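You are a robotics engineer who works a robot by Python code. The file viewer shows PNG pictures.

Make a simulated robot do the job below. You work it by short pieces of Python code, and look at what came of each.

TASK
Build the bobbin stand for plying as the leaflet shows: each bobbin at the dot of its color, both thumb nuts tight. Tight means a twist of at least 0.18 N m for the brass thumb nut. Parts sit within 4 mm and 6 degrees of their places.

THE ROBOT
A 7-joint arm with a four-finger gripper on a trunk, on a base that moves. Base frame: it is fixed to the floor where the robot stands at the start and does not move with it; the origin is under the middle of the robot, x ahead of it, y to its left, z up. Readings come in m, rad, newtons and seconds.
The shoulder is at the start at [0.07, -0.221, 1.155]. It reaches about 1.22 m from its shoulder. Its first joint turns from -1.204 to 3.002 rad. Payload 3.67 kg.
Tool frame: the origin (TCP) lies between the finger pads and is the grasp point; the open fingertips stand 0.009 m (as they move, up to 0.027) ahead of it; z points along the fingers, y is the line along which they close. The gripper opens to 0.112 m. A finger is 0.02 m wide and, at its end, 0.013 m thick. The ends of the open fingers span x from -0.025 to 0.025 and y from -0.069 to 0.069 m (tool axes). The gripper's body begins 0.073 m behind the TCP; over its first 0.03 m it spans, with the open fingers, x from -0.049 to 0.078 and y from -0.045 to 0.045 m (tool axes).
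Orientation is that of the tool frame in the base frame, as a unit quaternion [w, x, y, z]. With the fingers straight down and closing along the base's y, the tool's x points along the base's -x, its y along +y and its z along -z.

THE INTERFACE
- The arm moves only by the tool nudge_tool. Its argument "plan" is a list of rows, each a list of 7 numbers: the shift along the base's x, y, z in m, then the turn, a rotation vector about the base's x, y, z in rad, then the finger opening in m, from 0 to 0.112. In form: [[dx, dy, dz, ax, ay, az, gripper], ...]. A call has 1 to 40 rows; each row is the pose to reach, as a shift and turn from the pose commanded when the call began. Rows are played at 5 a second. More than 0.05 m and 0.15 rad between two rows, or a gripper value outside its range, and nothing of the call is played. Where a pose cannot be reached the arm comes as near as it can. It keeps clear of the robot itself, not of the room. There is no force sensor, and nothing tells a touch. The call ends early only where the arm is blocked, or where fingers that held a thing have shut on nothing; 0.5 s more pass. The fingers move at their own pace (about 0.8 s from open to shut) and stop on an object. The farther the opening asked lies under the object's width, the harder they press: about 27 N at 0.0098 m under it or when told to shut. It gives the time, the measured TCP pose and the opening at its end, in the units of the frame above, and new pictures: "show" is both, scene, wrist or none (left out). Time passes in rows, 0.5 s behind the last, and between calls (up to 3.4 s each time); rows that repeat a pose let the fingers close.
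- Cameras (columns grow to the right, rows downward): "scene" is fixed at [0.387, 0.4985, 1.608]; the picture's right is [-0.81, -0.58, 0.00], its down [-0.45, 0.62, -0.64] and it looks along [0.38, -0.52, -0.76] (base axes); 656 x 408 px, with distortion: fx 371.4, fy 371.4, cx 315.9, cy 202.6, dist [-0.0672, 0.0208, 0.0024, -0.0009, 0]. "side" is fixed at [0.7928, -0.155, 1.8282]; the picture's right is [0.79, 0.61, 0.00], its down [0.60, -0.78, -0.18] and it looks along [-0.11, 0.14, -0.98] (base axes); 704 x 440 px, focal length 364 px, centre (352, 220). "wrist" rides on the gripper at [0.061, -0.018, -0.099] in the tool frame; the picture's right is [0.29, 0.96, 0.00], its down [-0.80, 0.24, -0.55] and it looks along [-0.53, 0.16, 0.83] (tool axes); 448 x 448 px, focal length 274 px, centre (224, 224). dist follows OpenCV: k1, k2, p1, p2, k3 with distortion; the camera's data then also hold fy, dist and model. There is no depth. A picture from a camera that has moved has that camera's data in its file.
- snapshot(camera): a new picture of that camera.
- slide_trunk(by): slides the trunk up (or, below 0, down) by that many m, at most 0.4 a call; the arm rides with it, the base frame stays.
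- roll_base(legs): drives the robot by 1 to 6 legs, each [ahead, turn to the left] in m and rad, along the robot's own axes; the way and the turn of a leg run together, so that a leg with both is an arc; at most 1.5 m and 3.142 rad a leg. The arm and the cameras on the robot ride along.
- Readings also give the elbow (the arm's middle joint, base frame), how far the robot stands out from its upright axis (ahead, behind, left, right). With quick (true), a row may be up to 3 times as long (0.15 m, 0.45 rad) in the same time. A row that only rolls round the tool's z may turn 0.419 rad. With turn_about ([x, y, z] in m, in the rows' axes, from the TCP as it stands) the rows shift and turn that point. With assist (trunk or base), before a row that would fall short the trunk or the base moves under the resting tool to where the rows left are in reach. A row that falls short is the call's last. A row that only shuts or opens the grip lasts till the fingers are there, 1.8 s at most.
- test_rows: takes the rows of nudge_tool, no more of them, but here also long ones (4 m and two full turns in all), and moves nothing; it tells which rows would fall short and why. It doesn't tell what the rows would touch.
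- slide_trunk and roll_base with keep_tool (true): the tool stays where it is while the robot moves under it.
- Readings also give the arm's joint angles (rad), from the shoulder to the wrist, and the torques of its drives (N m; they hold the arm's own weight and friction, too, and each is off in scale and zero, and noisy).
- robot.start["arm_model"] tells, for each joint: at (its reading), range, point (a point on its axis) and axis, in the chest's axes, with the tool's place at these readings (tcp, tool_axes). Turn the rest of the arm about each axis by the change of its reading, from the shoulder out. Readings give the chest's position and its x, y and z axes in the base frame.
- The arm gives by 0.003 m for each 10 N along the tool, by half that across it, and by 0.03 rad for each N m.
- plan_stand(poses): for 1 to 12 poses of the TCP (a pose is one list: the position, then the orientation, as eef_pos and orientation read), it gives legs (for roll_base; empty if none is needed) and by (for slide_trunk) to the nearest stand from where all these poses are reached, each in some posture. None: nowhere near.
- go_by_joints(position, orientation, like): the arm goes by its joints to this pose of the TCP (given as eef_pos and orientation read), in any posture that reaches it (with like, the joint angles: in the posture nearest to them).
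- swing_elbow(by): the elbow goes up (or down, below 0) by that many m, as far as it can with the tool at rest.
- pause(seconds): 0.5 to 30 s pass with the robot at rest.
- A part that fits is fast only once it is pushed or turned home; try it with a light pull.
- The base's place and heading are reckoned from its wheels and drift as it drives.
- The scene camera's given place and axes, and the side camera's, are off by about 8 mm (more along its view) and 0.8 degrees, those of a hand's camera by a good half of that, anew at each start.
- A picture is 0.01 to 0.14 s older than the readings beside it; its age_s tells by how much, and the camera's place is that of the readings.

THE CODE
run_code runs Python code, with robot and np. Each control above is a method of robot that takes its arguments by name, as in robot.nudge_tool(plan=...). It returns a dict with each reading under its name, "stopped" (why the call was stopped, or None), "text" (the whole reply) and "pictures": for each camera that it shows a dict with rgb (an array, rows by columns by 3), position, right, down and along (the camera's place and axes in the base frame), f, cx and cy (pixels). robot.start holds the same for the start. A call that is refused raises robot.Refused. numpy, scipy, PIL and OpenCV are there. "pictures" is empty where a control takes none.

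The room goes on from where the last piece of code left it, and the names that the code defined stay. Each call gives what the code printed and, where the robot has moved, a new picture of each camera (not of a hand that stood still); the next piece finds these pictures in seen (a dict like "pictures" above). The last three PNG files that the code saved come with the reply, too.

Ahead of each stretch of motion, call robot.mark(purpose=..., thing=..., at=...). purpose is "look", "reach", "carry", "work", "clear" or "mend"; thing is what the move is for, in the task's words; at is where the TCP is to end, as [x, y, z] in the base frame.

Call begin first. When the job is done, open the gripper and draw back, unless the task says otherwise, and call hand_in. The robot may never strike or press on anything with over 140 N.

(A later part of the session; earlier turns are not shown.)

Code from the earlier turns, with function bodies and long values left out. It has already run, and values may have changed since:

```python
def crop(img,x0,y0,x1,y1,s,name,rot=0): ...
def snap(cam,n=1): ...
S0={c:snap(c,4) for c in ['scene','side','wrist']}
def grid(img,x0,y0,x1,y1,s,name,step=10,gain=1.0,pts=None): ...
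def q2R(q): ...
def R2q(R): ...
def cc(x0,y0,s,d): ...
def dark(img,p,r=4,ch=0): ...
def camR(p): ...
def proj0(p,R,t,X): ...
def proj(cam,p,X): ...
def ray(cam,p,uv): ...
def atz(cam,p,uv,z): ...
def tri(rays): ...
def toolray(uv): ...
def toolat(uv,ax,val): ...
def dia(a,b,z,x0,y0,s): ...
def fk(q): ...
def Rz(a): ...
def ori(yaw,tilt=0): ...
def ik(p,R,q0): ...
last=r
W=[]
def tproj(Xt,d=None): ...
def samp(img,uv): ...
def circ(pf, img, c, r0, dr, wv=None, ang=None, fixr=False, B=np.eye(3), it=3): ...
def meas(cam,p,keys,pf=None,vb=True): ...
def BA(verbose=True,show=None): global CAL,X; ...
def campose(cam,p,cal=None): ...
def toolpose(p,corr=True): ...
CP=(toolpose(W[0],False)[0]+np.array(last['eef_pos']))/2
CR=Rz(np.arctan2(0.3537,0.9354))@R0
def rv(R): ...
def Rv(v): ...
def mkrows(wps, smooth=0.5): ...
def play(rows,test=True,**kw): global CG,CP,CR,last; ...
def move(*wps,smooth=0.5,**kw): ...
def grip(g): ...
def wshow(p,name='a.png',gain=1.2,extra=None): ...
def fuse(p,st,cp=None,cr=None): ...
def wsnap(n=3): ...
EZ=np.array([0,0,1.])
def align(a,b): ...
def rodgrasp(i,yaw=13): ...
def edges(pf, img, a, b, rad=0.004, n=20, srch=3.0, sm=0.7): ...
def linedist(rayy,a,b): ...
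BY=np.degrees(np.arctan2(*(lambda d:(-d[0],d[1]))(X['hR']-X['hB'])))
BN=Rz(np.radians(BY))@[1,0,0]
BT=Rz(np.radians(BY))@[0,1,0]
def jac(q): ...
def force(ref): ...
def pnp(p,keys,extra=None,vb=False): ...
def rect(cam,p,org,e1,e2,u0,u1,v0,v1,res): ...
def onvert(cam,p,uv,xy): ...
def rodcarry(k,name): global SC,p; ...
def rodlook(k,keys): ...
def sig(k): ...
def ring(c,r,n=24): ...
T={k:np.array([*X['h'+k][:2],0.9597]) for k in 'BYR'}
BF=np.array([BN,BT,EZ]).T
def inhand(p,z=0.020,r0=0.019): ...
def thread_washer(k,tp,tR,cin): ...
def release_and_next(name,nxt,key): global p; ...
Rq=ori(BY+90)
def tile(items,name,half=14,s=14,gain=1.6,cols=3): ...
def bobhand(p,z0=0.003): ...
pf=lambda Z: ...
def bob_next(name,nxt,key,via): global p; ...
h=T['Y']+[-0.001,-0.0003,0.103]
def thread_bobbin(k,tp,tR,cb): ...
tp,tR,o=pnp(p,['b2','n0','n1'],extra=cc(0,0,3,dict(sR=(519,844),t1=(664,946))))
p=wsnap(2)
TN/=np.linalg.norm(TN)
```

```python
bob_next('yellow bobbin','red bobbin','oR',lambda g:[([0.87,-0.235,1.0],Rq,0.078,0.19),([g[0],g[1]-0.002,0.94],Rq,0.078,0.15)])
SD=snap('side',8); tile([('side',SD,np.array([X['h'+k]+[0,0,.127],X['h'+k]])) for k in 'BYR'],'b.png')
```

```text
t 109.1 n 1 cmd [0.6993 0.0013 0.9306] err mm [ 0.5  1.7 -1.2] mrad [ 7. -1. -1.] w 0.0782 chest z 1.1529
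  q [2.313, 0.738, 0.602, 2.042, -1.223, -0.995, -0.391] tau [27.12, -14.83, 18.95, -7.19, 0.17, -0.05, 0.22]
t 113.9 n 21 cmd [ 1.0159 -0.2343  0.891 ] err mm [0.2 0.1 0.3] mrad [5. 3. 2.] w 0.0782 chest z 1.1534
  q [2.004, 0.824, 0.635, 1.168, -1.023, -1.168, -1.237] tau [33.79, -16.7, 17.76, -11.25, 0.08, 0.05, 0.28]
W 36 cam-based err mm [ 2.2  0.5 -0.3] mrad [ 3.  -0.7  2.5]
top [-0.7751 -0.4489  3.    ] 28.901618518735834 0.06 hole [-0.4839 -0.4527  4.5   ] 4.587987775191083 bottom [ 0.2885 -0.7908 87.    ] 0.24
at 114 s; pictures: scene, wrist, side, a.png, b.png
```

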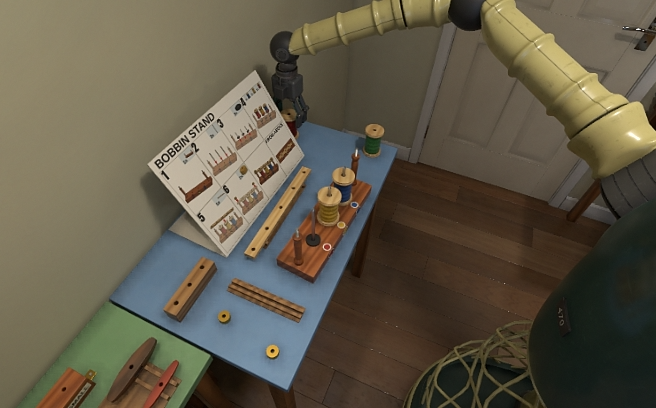

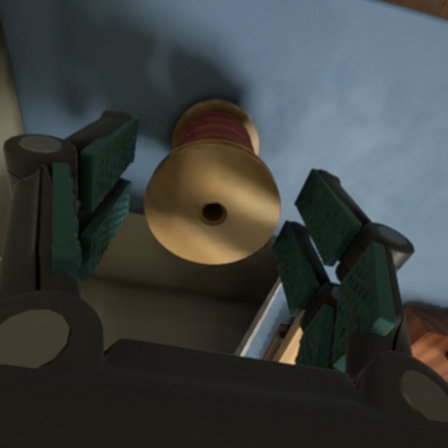

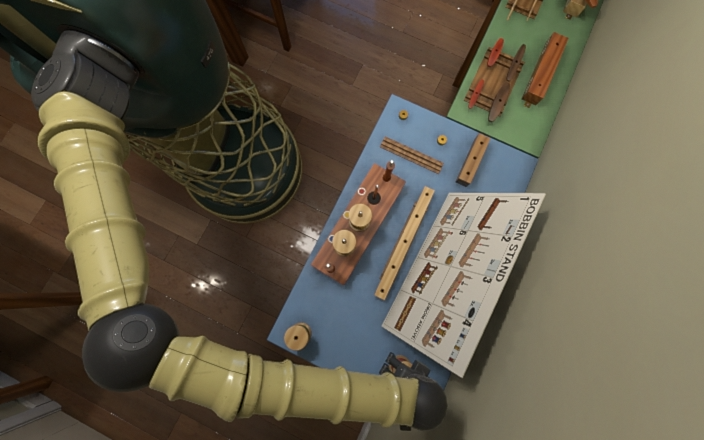

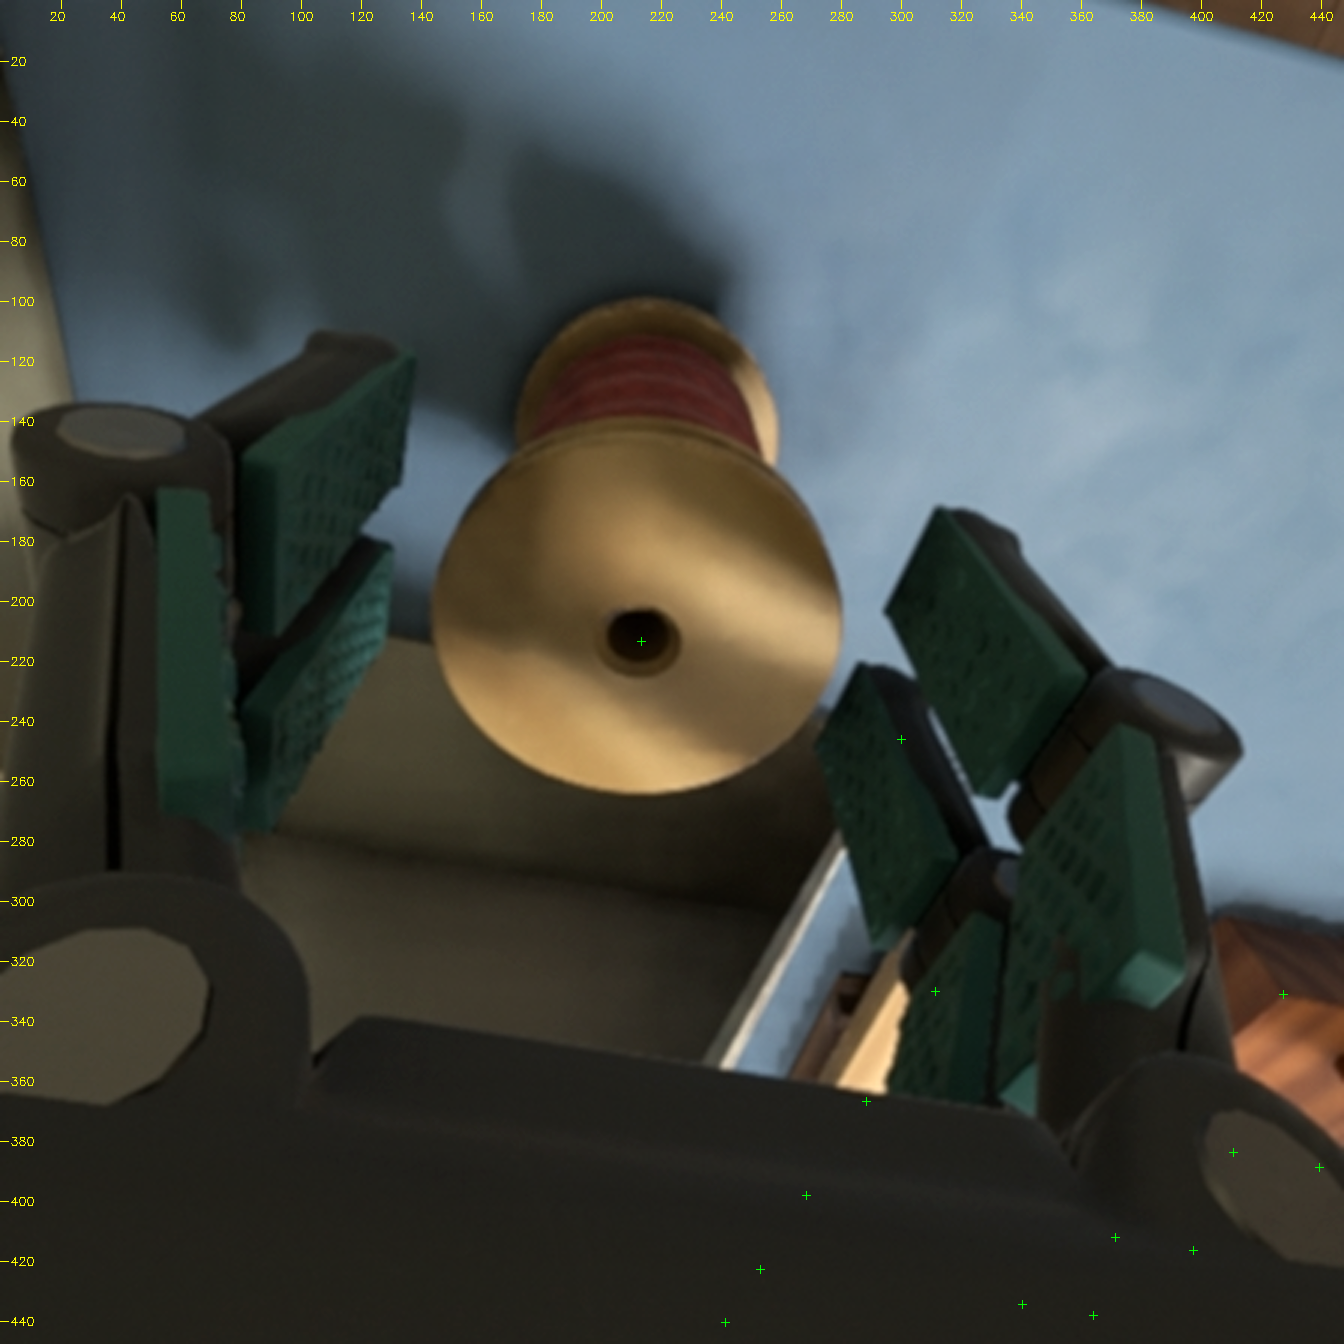

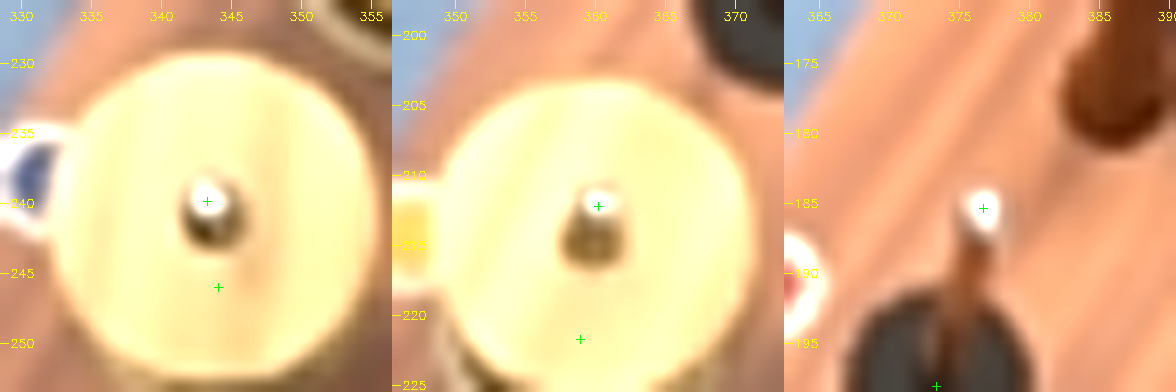

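```python
grip(0.04); assert 0.054<last['width']<0.062
h=T['R']+[-0.0007,-0.0006,0.102]
robot.mark(purpose='carry',thing='red bobbin',at=[*X['hR'][:2],0.93])
move((CP+[0,-0.002,0.04],CR,None,0.11),([0.91,-0.235,1.03],Rq,None,0.17),([0.81,-0.11,1.083],Rq,None,0.19),([h[0],h[1],1.083],Rq,None,0.18),(h,Rq,None,0.07))
p=wsnap(); ct,cb=bobhand(p); wshow(p)
```

```text
t 114.7 n 1 cmd [ 1.0159 -0.2343  0.891 ] err mm [0.1 0.4 0.6] mrad [5. 3. 2.] w 0.0559 chest z 1.1534
  q [2.005, 0.824, 0.637, 1.168, -1.021, -1.168, -1.237] tau [33.55, -16.12, 17.95, -11.76, 0.07, -0.04, 0.25]
t 119.3 n 21 cmd [0.6902 0.0787 1.0628] err mm [1.  1.3 1.1] mrad [5. 3. 2.] w 0.0559 chest z 1.155
  q [2.421, 0.623, 0.735, 1.958, -1.0, -1.143, -0.41] tau [28.02, -11.36, 18.85, -12.23, 0.08, 0.05, 0.25]
W 37 cam-based err mm [0.5 0.9 1.7] mrad [2.9 0.9 2.9]
top [ 0.677  -0.1436  3.    ] 29.150807809923258 0.08 hole [-0.1933 -0.0316  4.5   ] 4.4197991738541935 bottom [ 0.8321 -0.2992 87.    ] 0.33
at 119 s; pictures: scene, wrist, side, a.png
```

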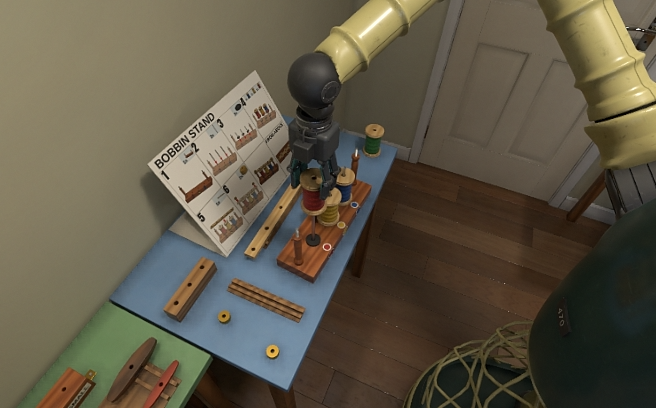

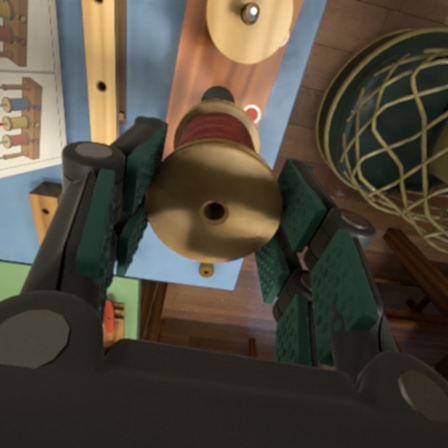

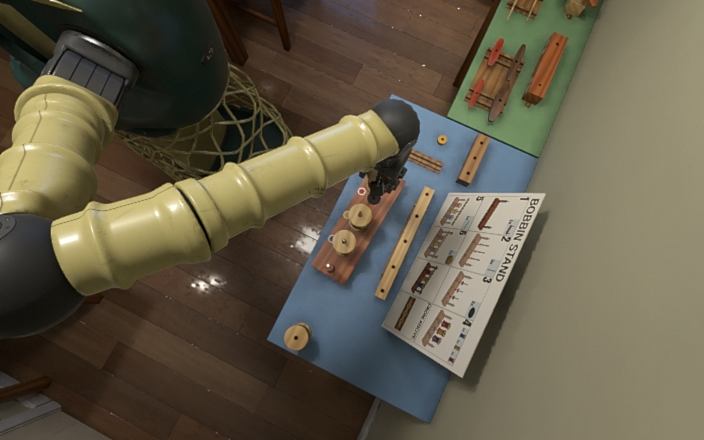

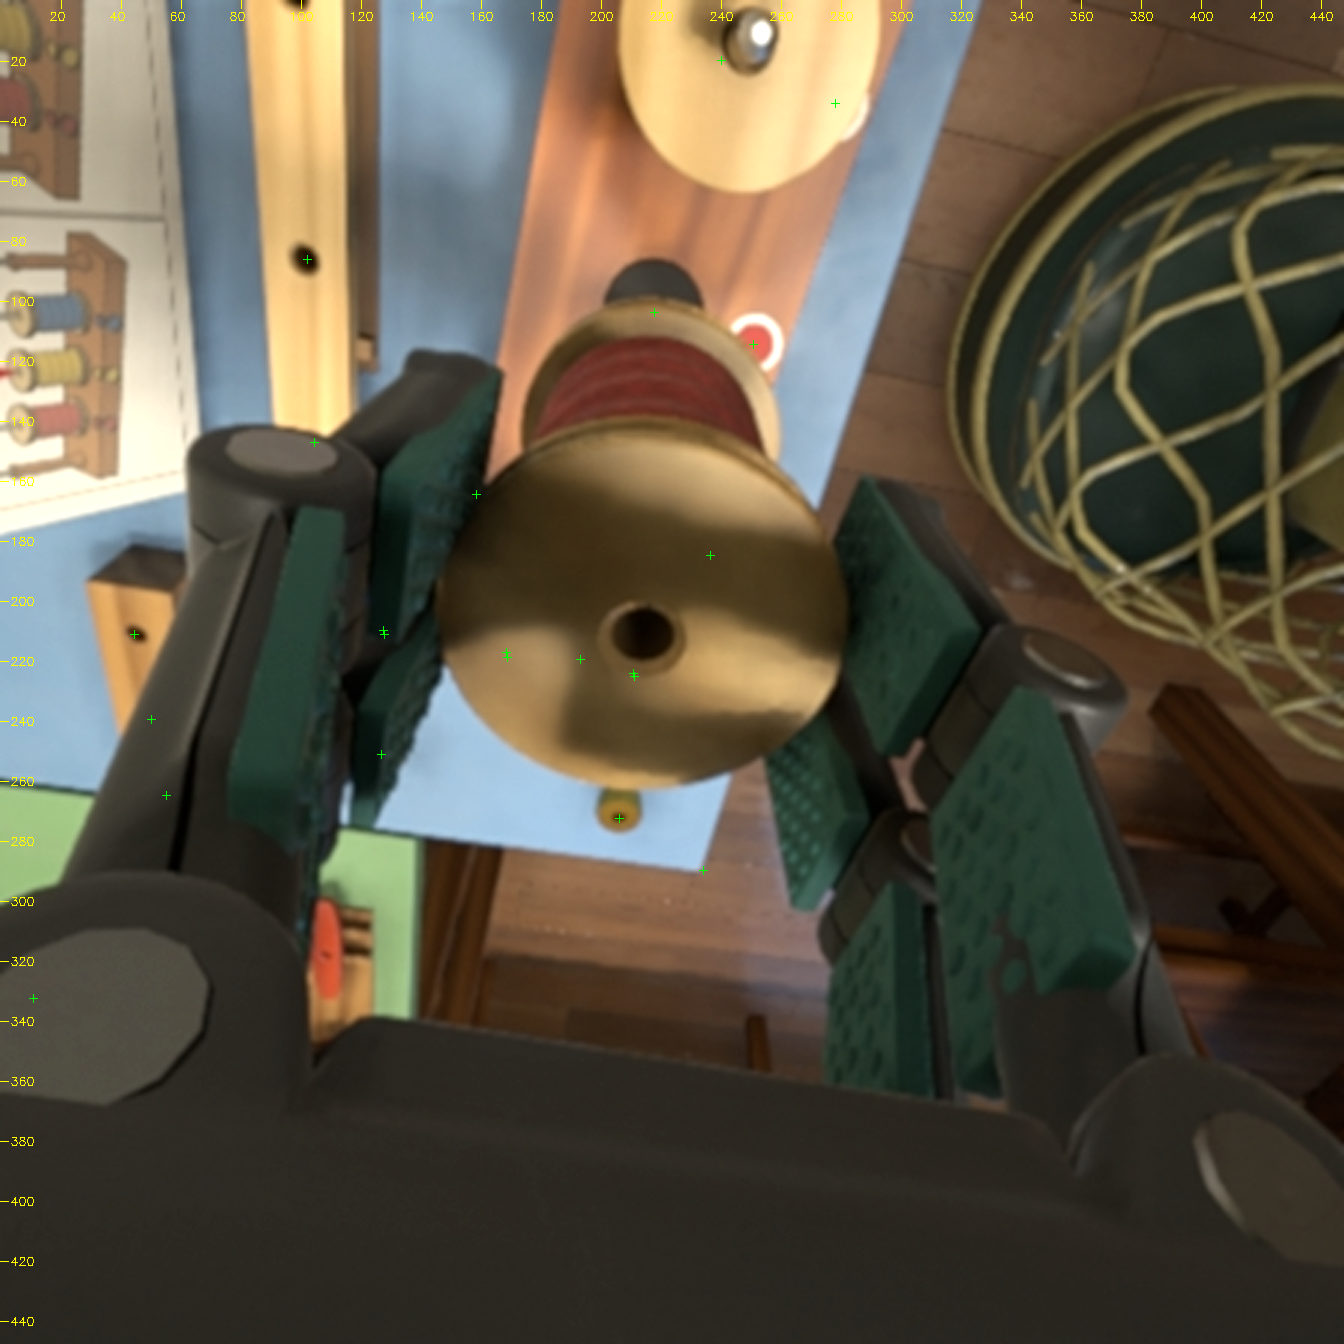

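```python
pf=lambda Z: proj('wrist',p,Z)
c,r_,e=circ(pf,p['rgb'],X['dR'],0.011,0.0025,(0,-.5,-1),ang=range(140,330,5))
tp,tR,o=pnp(p,['b3','n1'],extra={'dR':pf(c)[0],**cc(0,0,3,dict(t1=(702,871),rb0=(135,634)))})
print('Y tip',(atz('wrist',p,(761/3-.5,31/3-.5),0.9607)-X['hY'])@BF*1000)
thread_bobbin('R',tp,tR,np.array([0.0002,0,0.094]))
p=wsnap(2); wshow(p)
pp=W[35]; pnp(pp,['b2','b3'],extra=cc(0,0,3,dict(c2=(371,849),c3=(662,903))))
bd=X['b4']-X['b0']; bd/=np.linalg.norm(bd); bn=np.cross(bd,EZ); print(bd,bn,np.degrees(np.arctan2(bn[1],bn[0])))
print([((X['b%d'%i]-X['b2'])@bd*1000).round(1) for i in range(5)],[((X['b%d'%i]-X['b2'])@bn*1000).round(1) for i in range(5)],[((X[k]-X['hY'])@BF*1000).round(1) for k in ('sB','hB','hY','hR','sR')])
for uv in [(25,0),(161,0),(187,300),(216,300),(161,300),(10,300)]: print((atz('wrist',pp,(uv[0]/3-.5,uv[1]/3-.5),0.8245)-X['b2'])@bn)
pp=W[27]; a=atz('wrist',pp,(115/3-.5,553/3-.5),0.8245); b=atz('wrist',pp,(130/3-.5,713/3-.5),0.8245); print((a-X['b4'])@np.array([bd,bn]).T,(b-X['b4'])@np.array([bd,bn]).T,onvert('wrist',pp,(153/3-.5,520/3-.5),a))
grid(W[32]['rgb'],0,0,110,280,4,'b.png',gain=1.2)
```

```text
pnp [0.6902 0.0788 1.0636] vs cmd [-0.   0.1  0.8] [ 4.1 -0.5  1.3] rms 0.2
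Y tip [ -0.6151  -0.1294 126.9738]
corr [ 0.6354  0.3349 -8.7954]
t 120.6 n 5 cmd [0.6908 0.0791 1.0432] err mm [0.5 1.2 0.3] mrad [5. 3. 2.] w 0.0559 chest z 1.155
  q [2.402, 0.616, 0.717, 1.965, -1.018, -1.11, -0.401] tau [28.24, -11.61, 18.33, -11.75, 0.07, 0.04, 0.26]
F [0.3546 0.3789 0.3297]
t 122.7 n 9 cmd [0.6911 0.0791 0.9302] err mm [0.2 0.9 1.8] mrad [3. 0. 2.] w 0.0559 chest z 1.1556
  q [2.269, 0.579, 0.651, 1.988, -1.154, -0.949, -0.328] tau [26.77, -11.06, 16.57, -6.78, 0.22, 0.39, 0.23]
F [5.1759 1.1148 3.3001]
W 38 cam-based err mm [2.2 0.9 1.7] mrad [ 1.6 -0.6  2.1]
pnp [0.6995 0.0029 0.9338] vs cmd [0.2 1.6 3.2] [ 3.9 -0.7  0.2] rms 0.24
[-0.2048  0.9788  0.0002] [ 0.9788  0.2048 -0.    ] 11.816658864983737
[np.float64(-147.9), np.float64(-77.9), np.float64(0.0), np.float64(78.0), np.float64(147.8)] [np.float64(0.1), np.float64(0.0), np.float64(0.0), np.float64(-0.3), np.float64(0.1)] [array([  -0.3, -148. ,  131.4]), array([ -0.1, -77.9,   0. ]), array([0., 0., 0.]), array([ 0.1, 77.9,  0.1]), array([  0.9, 148. , 131.3])]
-0.0024569859821225335
-0.028130299437049436
-0.02612168637409052
-0.032649233362052256
-0.020272114544863884
0.013649804799908512
[ 0.0208 -0.0155] [0.0205 0.0141] [0.7813 0.2001 0.8136]
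at 123 s; pictures: scene, wrist, side, a.png, b.png
```

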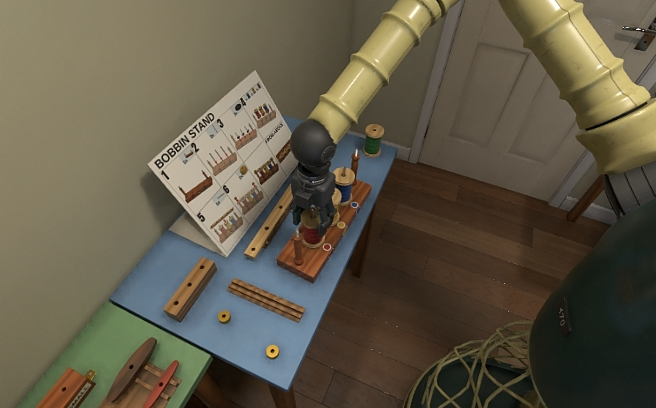

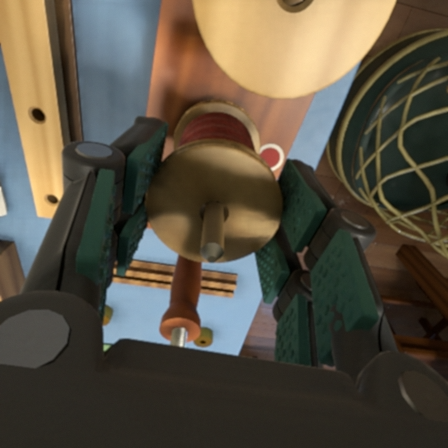

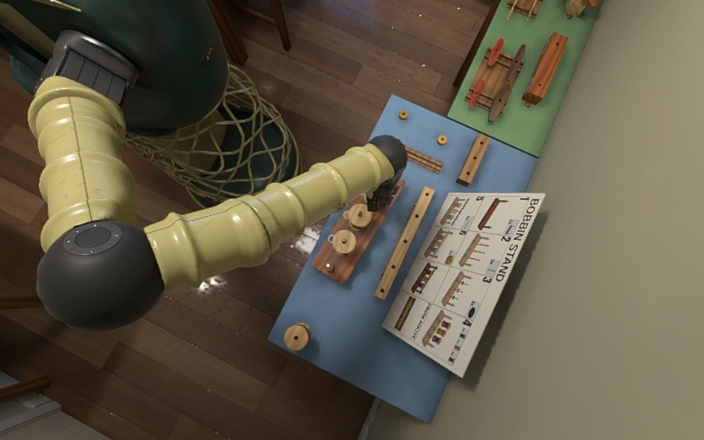

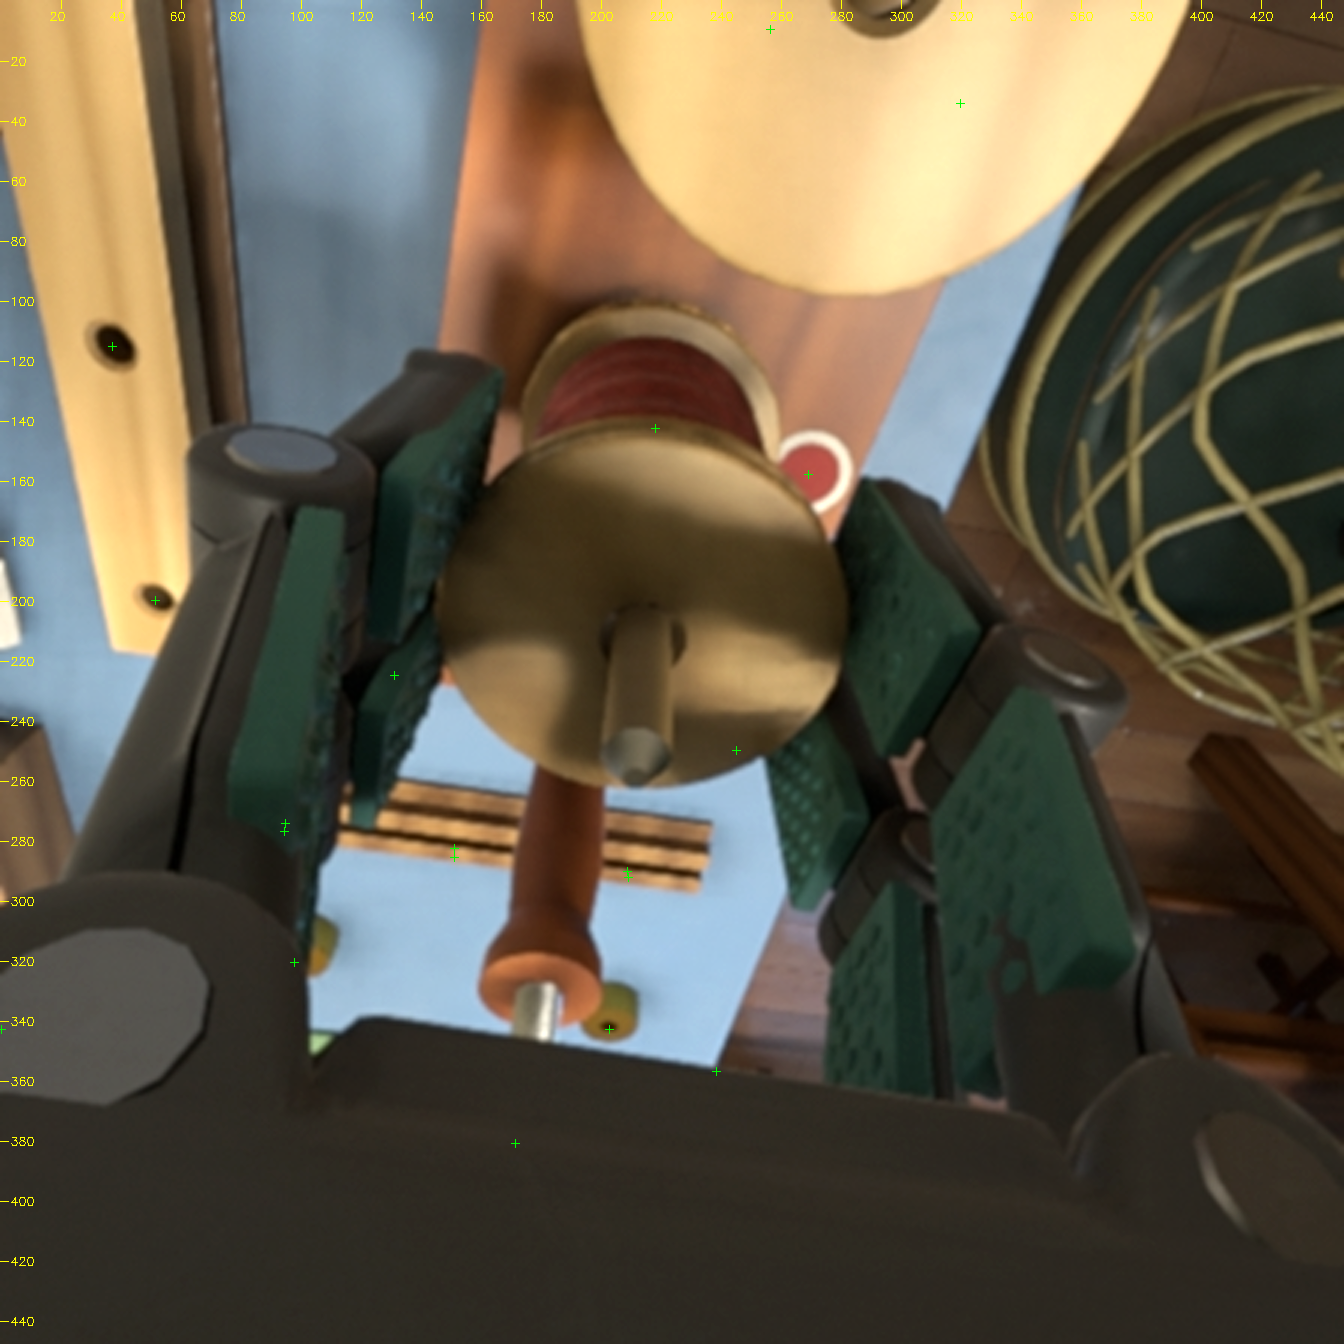

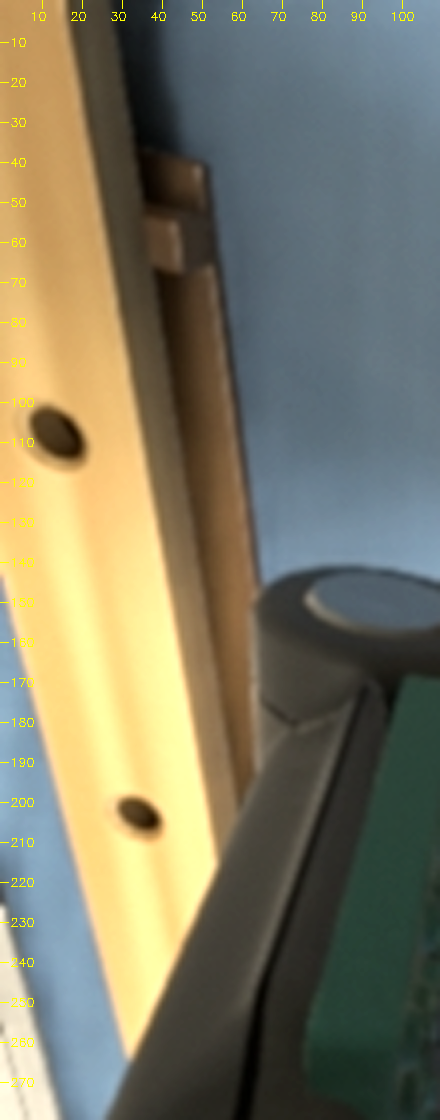

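```python
robot.mark(purpose='clear',thing='red bobbin',at=[CP[0],CP[1],1.005])
grip(0.074)
Rbar=ori(101.8)
g=np.array([X['b2'][0]-0.0005,X['b2'][1]-0.0007,0.836])
robot.mark(purpose='reach',thing='top bar',at=g.tolist())
move(([CP[0],CP[1],1.012],CR,0.074,0.13),([g[0]-0.025,g[1]+0.008,1.005],Rbar,0.048,0.16),(g+[0,0,0.05],Rbar,0.048,0.15),(g,Rbar,0.048,0.08))
p=wsnap(2); wshow(p)
SD=snap('side',8); tile([('side',SD,np.array([X['h'+k]+[0,0,.127],X['h'+k]])) for k in 'BYR'],'b.png')
```

```text
t 123.3 n 1 cmd [0.6911 0.0791 0.9302] err mm [0.6 1.1 0.5] mrad [ 0. -0.  2.] w 0.0739 chest z 1.1561
  q [2.267, 0.578, 0.649, 1.988, -1.155, -0.948, -0.326] tau [29.28, -8.59, 18.07, -8.64, 0.17, 0.06, 0.3]
t 127.0 n 17 cmd [0.8306 0.0378 0.836 ] err mm [-0.6  1.9  0.6] mrad [ 3.  0. -3.] w 0.049 chest z 1.1557
  q [2.04, 0.607, 0.649, 1.663, -1.164, -0.942, -0.672] tau [34.05, -8.43, 18.81, -8.45, 0.12, 0.05, 0.25]
W 39 cam-based err mm [ 0.3  2.1 -0.1] mrad [ 1.5  2.3 -2.6]
at 127 s; pictures: scene, wrist, side, a.png, b.png
```

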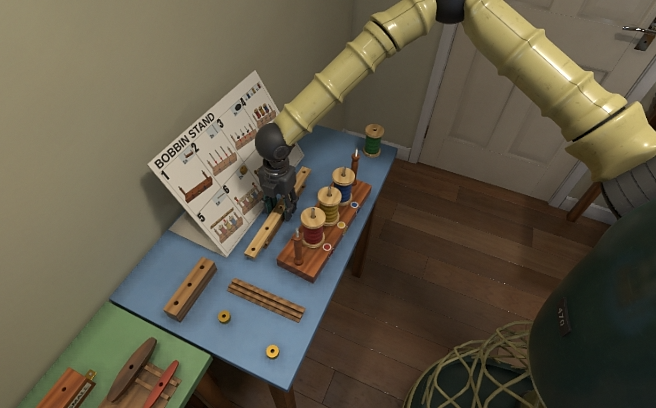

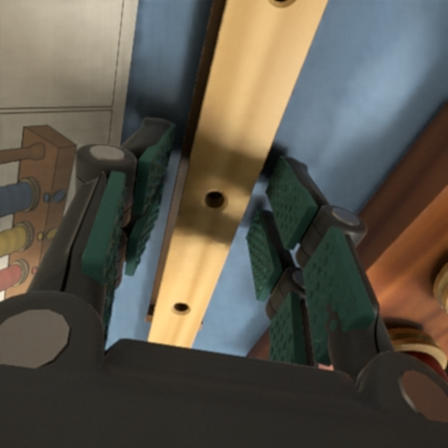

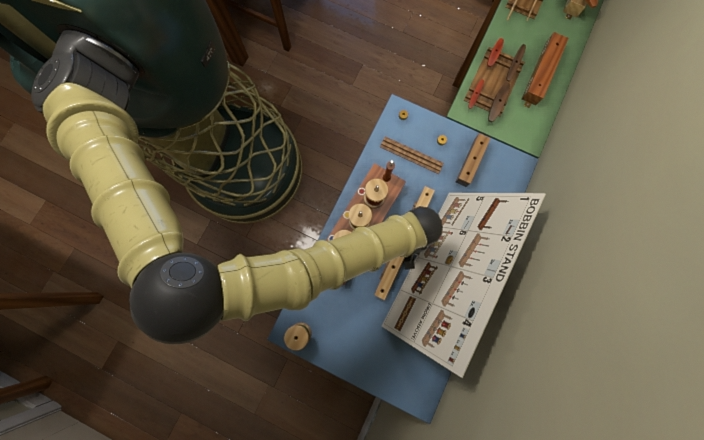

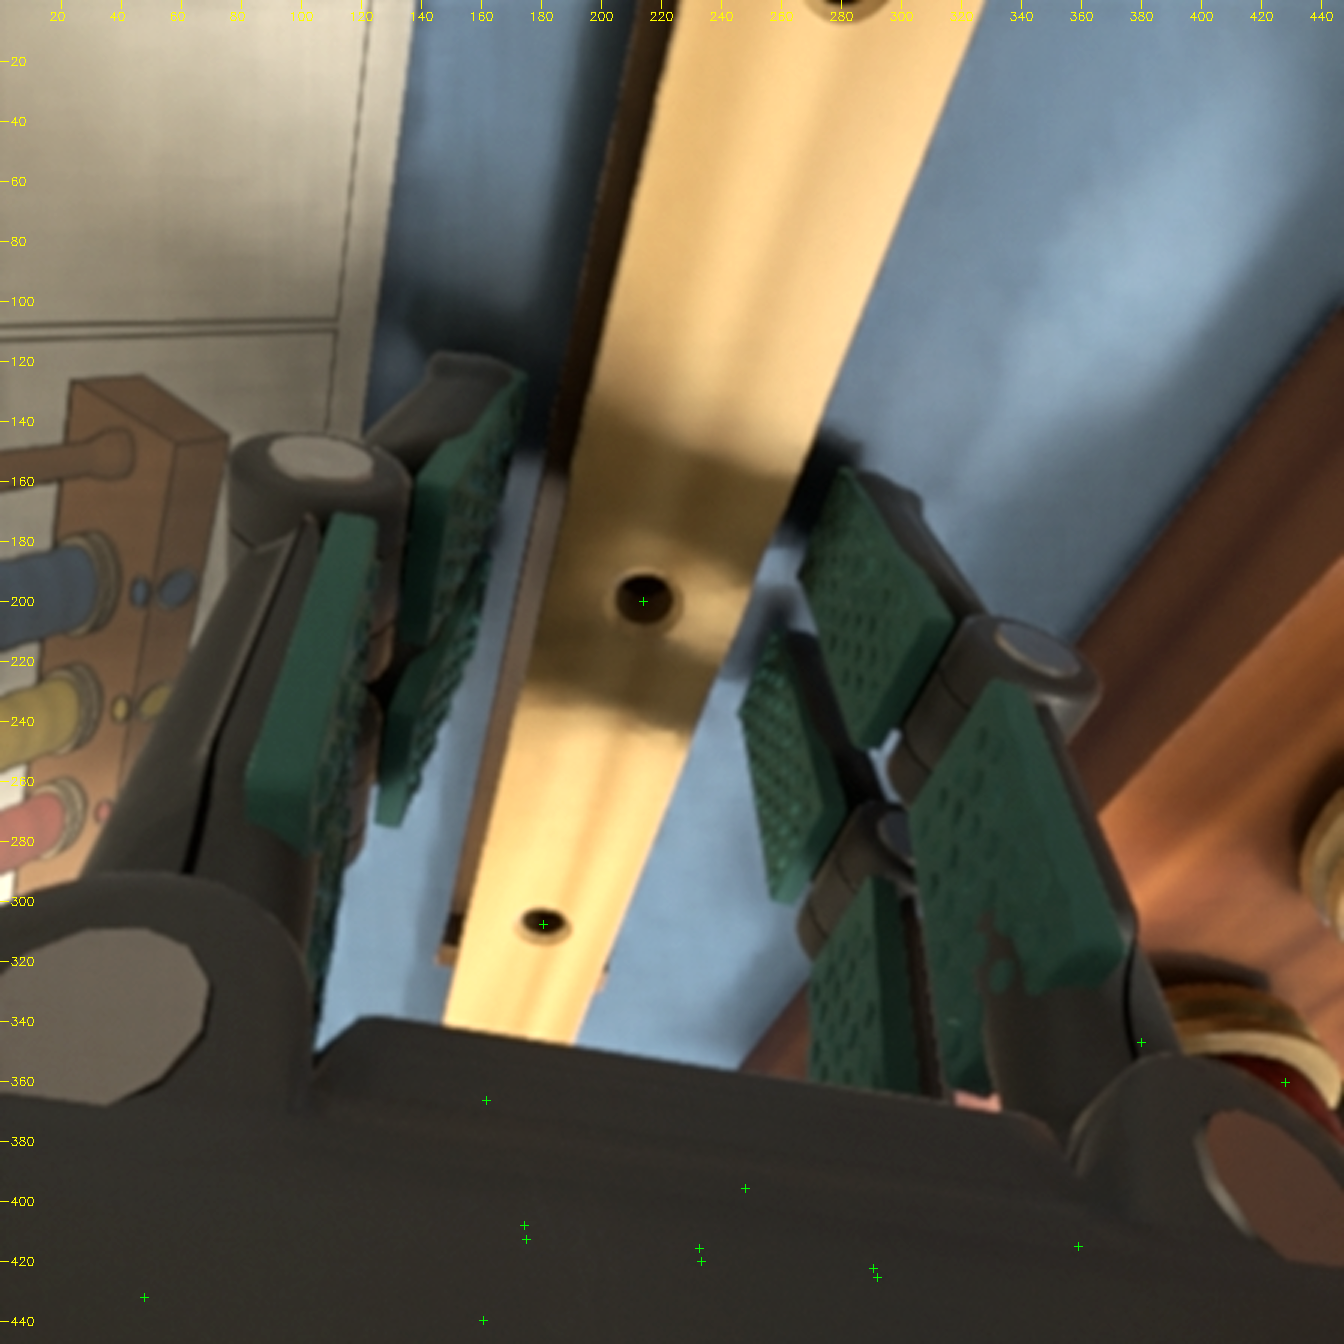

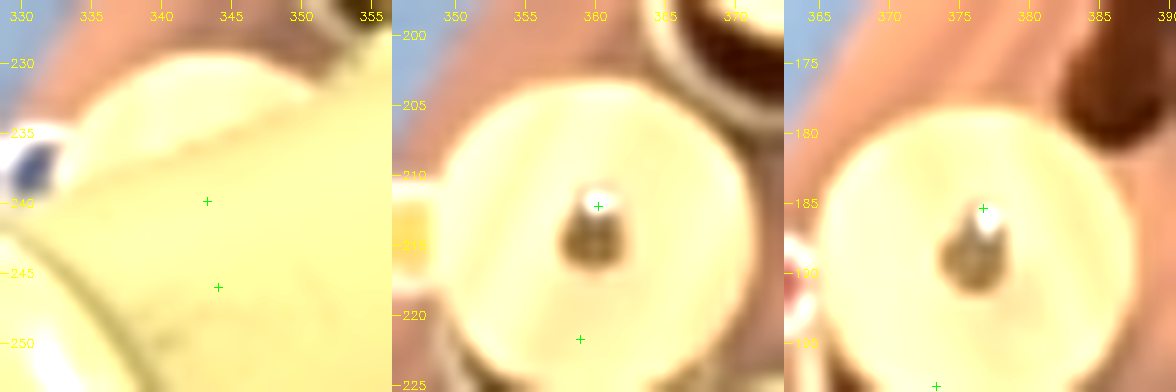

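```python
grip(0.015); assert 0.026<last['width']<0.033
sv=X['sR']-X['sB']; SY=np.degrees(np.arctan2(-sv[0],sv[1])); print(SY,BY)
Rs=ori(90+(SY+BY)/2)
h=np.array([X['hY'][0]-0.0003,X['hY'][1]-0.0003,0.997])
robot.mark(purpose='carry',thing='top bar',at=[h[0],h[1],0.965])
move((CP+[0,0,0.05],CR,None,0.1),([CP[0]-0.01,CP[1],1.02],CR,None,0.14),([h[0],h[1],1.02],Rs,None,0.13),(h,Rs,None,0.06))
p=wsnap(); wshow(p); SD=snap('side',10); SC=snap('scene',10)
tp,tR=toolpose(p)
HB=np.array([tp+tR@[x,0,0.013] for x in (0.148,0.078,0,-0.078,-0.148)])
tile([(c,pp,np.array([HB[i]])) for c,pp in (('side',SD),('scene',SC)) for i in (0,1,3,4)],'b.png',cols=4,s=11,gain=1.2)
```

```text
t 127.8 n 1 cmd [0.8306 0.0378 0.836 ] err mm [-0.5  2.1  0.4] mrad [ 3.  3. -3.] w 0.0303 chest z 1.1556
  q [2.04, 0.607, 0.649, 1.663, -1.162, -0.941, -0.674] tau [34.0, -8.27, 19.4, -9.1, 0.23, 0.03, 0.22]
6.460998925815264 6.686610991845036
t 131.5 n 17 cmd [0.6999 0.0016 0.997 ] err mm [ 0.6  0.4 -0.4] mrad [-1. -1. -2.] w 0.0303 chest z 1.1551
  q [2.412, 0.744, 0.616, 2.035, -1.129, -1.08, -0.436] tau [26.02, -17.08, 18.96, -10.36, 0.11, 0.06, 0.2]
W 40 cam-based err mm [ 1.3 -1.5 -0.3] mrad [-0.2 -2.3  0.3]
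at 132 s; pictures: scene, wrist, side, a.png, b.png
```

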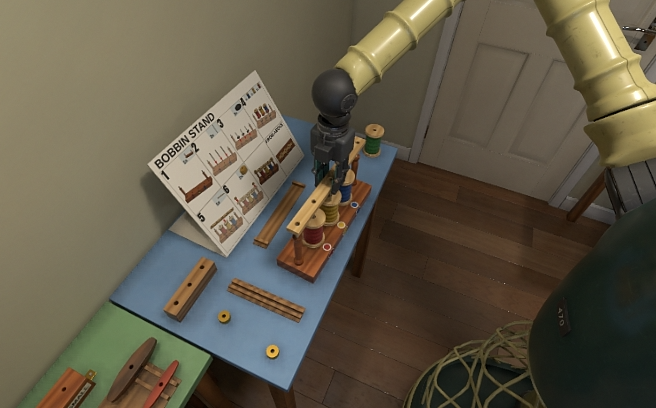

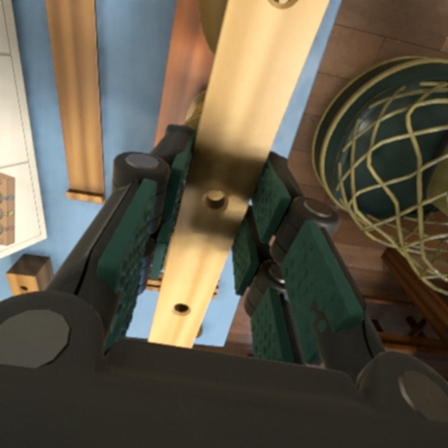

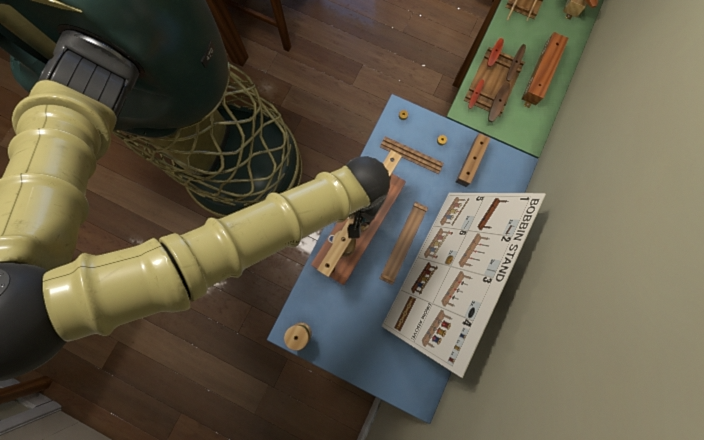

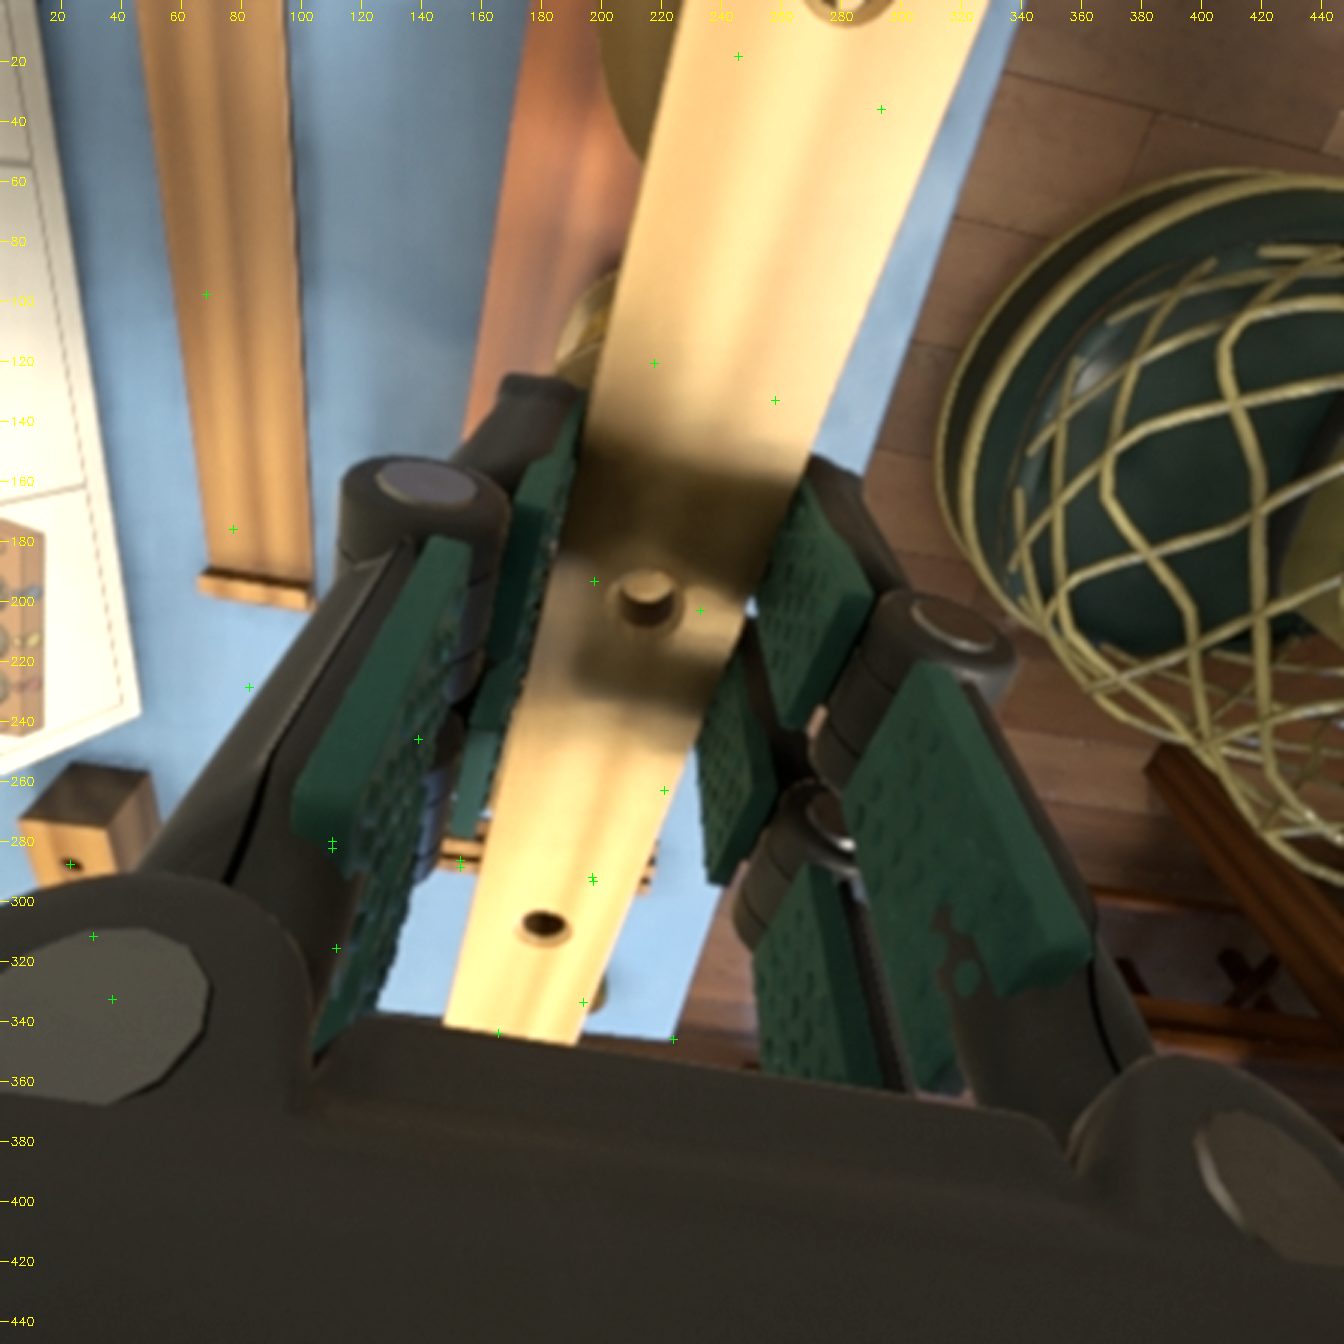

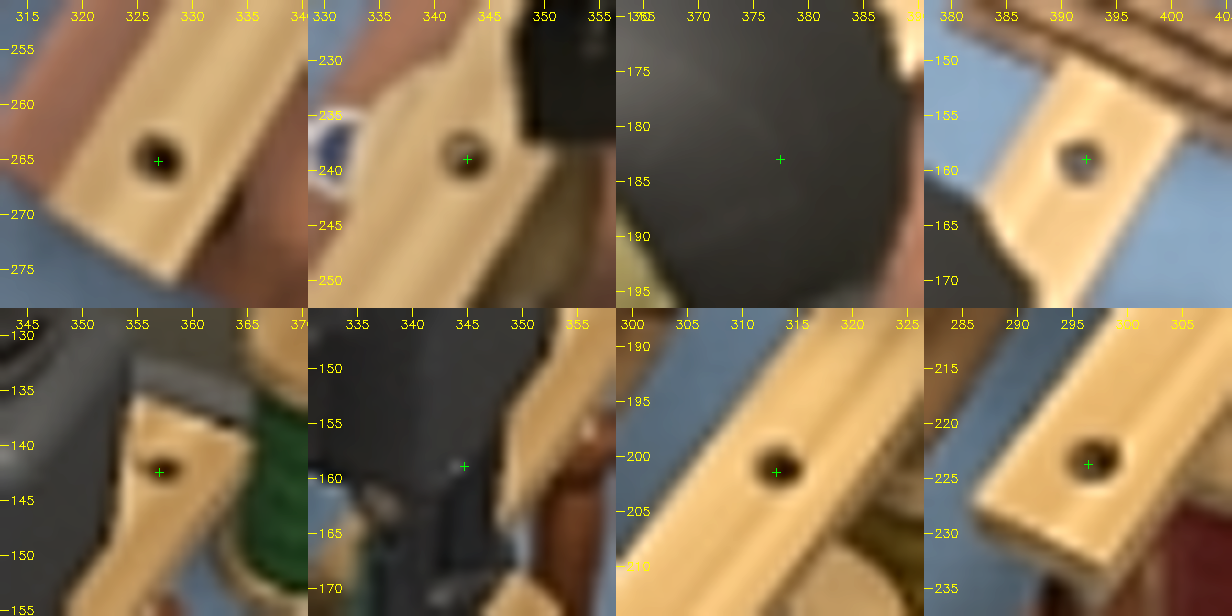

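```python
for i,k in ((0,'sB'),(4,'sR')):
    rs=[]
    for c,pp in (('side',SD),('scene',SC)):
        pf=lambda Z: proj(c,pp,Z); cc_,r_,e=circ(pf,pp['rgb'],HB[i],0.005,0.003,(1,1,0)); rs.append(ray(c,pp,pf(cc_)[0])); print(c,((cc_-X['hY'])@BF*1000).round(1),r_,e)
    print(k,'bar hole',((tri(rs)-X['hY'])@BF*1000).round(1),'kin',((HB[i]-X['hY'])@BF*1000).round(1),'stud',((X[k]-X['hY'])@BF*1000).round(1))
print([((X[k]-X['hY'])@BF*1000).round(1) for k in ('dB','dY','dR','c0','c1','c2','c3')])
for x in (0,-0.078): print(circ(tproj,p['rgb'],[x,0,0.014],0.0047,0.002,(1,1,0)))
pnp(W[38],['b3','n1'],extra=cc(0,0,3,dict(dR=(812,472))))
items=[]
for k,ws,y in (('sB',(4,22,6),-0.148),('sR',(16,25,38,1),0.148)):
    for w in ws:
        pp=W[w]; pf=lambda Z: proj('wrist',pp,Z); c0=X['hY']+BF@[0,y,0.107]
        a,b=c0+[0,0,0.006],c0+[0,0,0.019]
        L,Rr=edges(pf,pp['rgb'],a,b,n=8,srch=2.5); dl=np.median([linedist(ray('wrist',pp,l),a,b) for l in L]); dr=np.median([linedist(ray('wrist',pp,l),a,b) for l in Rr])
        n=np.cross(ray('wrist',pp,L[4])[1],EZ); n/=np.linalg.norm(n)
        print(k,w,'offset',round((dl+dr)*500,2),'along',(n@BF).round(2),'width',round(abs(dl-dr)*1000,2))
        items.append(('wrist',pp,np.vstack([c0+[0,0,0.012],ring(c0,0.012,16),c0+[0,0,0.0243]])))
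tile(items[:2]+items[3:],'a.png',half=40,s=5,gain=1.3)
```

```text
side [  -0.5 -148.5  150.1] 0.004506265926616994 8.982585185940504e-05
scene [  -0.6 -149.2  150.1] 0.004016560812887088 9.198649535121627e-05
sB bar hole [  -0.6 -148.6  150.6] kin [  -0.1 -148.7  150.1] stud [  -0.3 -148.   131.4]
side [ -0.  145.9 150. ] 0.004957480241063194 0.00014058410683858314
scene [  0.  146.2 150. ] 0.005132189268612528 8.183289608735232e-05
sR bar hole [  0.  146.  149.7] kin [  0.6 147.3 150. ] stud [  0.9 148.  131.3]
[array([-39.4, -78. ,   1. ]), array([-39.2,   0. ,   1. ]), array([-39. ,  78.1,   1. ]), array([  51. , -167.7,    0. ]), array([ -52.2, -167.5,   -0. ]), array([ 51.9, 167.4,   0. ]), array([-51. , 166.6,  -0.1])]
(array([0.0011, 0.0008, 0.014 ]), np.float64(0.005439551709563064), np.float64(0.0003351292747885166))
(array([-0.0787,  0.0003,  0.014 ]), np.float64(0.004097716408442976), np.float64(0.00010051563682233946))
pnp [0.6929 0.0802 0.932 ] vs cmd [1.8 1.1 1.8] [2.2 2.7 2.7] rms 0.2
sB 4 offset 0.17 along [-0.45 -0.89  0.  ] width 7.75
sB 22 offset -0.57 along [-0.63 -0.77  0.  ] width 7.05
sB 6 offset 0.01 along [-0.45 -0.89  0.  ] width 7.83
sR 16 offset 0.68 along [ 0.65 -0.76  0.  ] width 7.09
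sR 25 offset 1.05 along [ 0.94 -0.35  0.  ] width 7.72
sR 38 offset 0.84 along [0.99 0.15 0.  ] width 7.81
sR 1 offset 0.26 along [ 0.1 -1.   0. ] width 8.04
at 132 s; pictures: a.png
```

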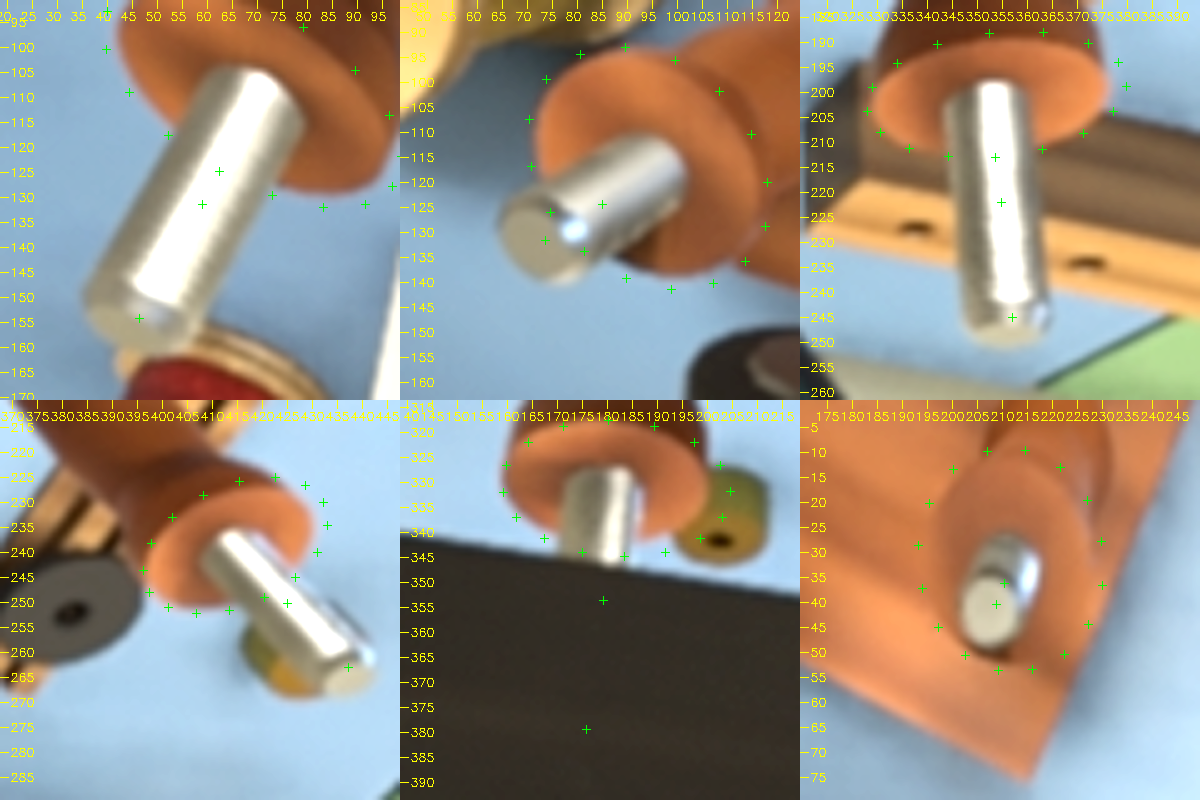

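```python
ref=last
a=CP+0.00045*BN+0.001*BT
move((a+[0,0,-0.004],CR,None,0.025),(a+[0,0,-0.017],CR,None,0.025),smooth=0.3)
F=force(ref); print(F)
if last['eef_pos'][2]-CP[2]<0.003 and F[2]<4:
    move((a+[0,0,-0.033],CR,None,0.03),smooth=0.3); print(force(ref))
p=wsnap(2); wshow(p); SD=snap('side',6); SC=snap('scene',6)
grid(SC['rgb'],270,120,390,290,7,'b.png',gain=1.4)
```

```text
t 133.0 n 5 cmd [0.7002 0.0027 0.98  ] err mm [0.9 0.4 1. ] mrad [-1. -1. -2.] w 0.0303 chest z 1.1546
  q [2.388, 0.744, 0.616, 2.039, -1.154, -1.061, -0.422] tau [26.97, -17.06, 19.07, -9.49, 0.09, -0.09, 0.19]
[ 1.3328  0.7561 -1.4008]
t 134.2 n 4 cmd [0.7002 0.0027 0.964 ] err mm [-1.  -0.1 -0.1] mrad [ 1. -1. -2.] w 0.0303 chest z 1.1546
  q [2.368, 0.735, 0.604, 2.04, -1.171, -1.033, -0.412] tau [26.62, -15.96, 18.49, -9.51, 0.19, -0.08, 0.24]
[ 1.209   1.4141 -0.8202]
W 41 cam-based err mm [-0.1 -0.7  0.8] mrad [ 0.1 -1.1 -0.5]
at 134 s; pictures: scene, wrist, side, a.png, b.png
```

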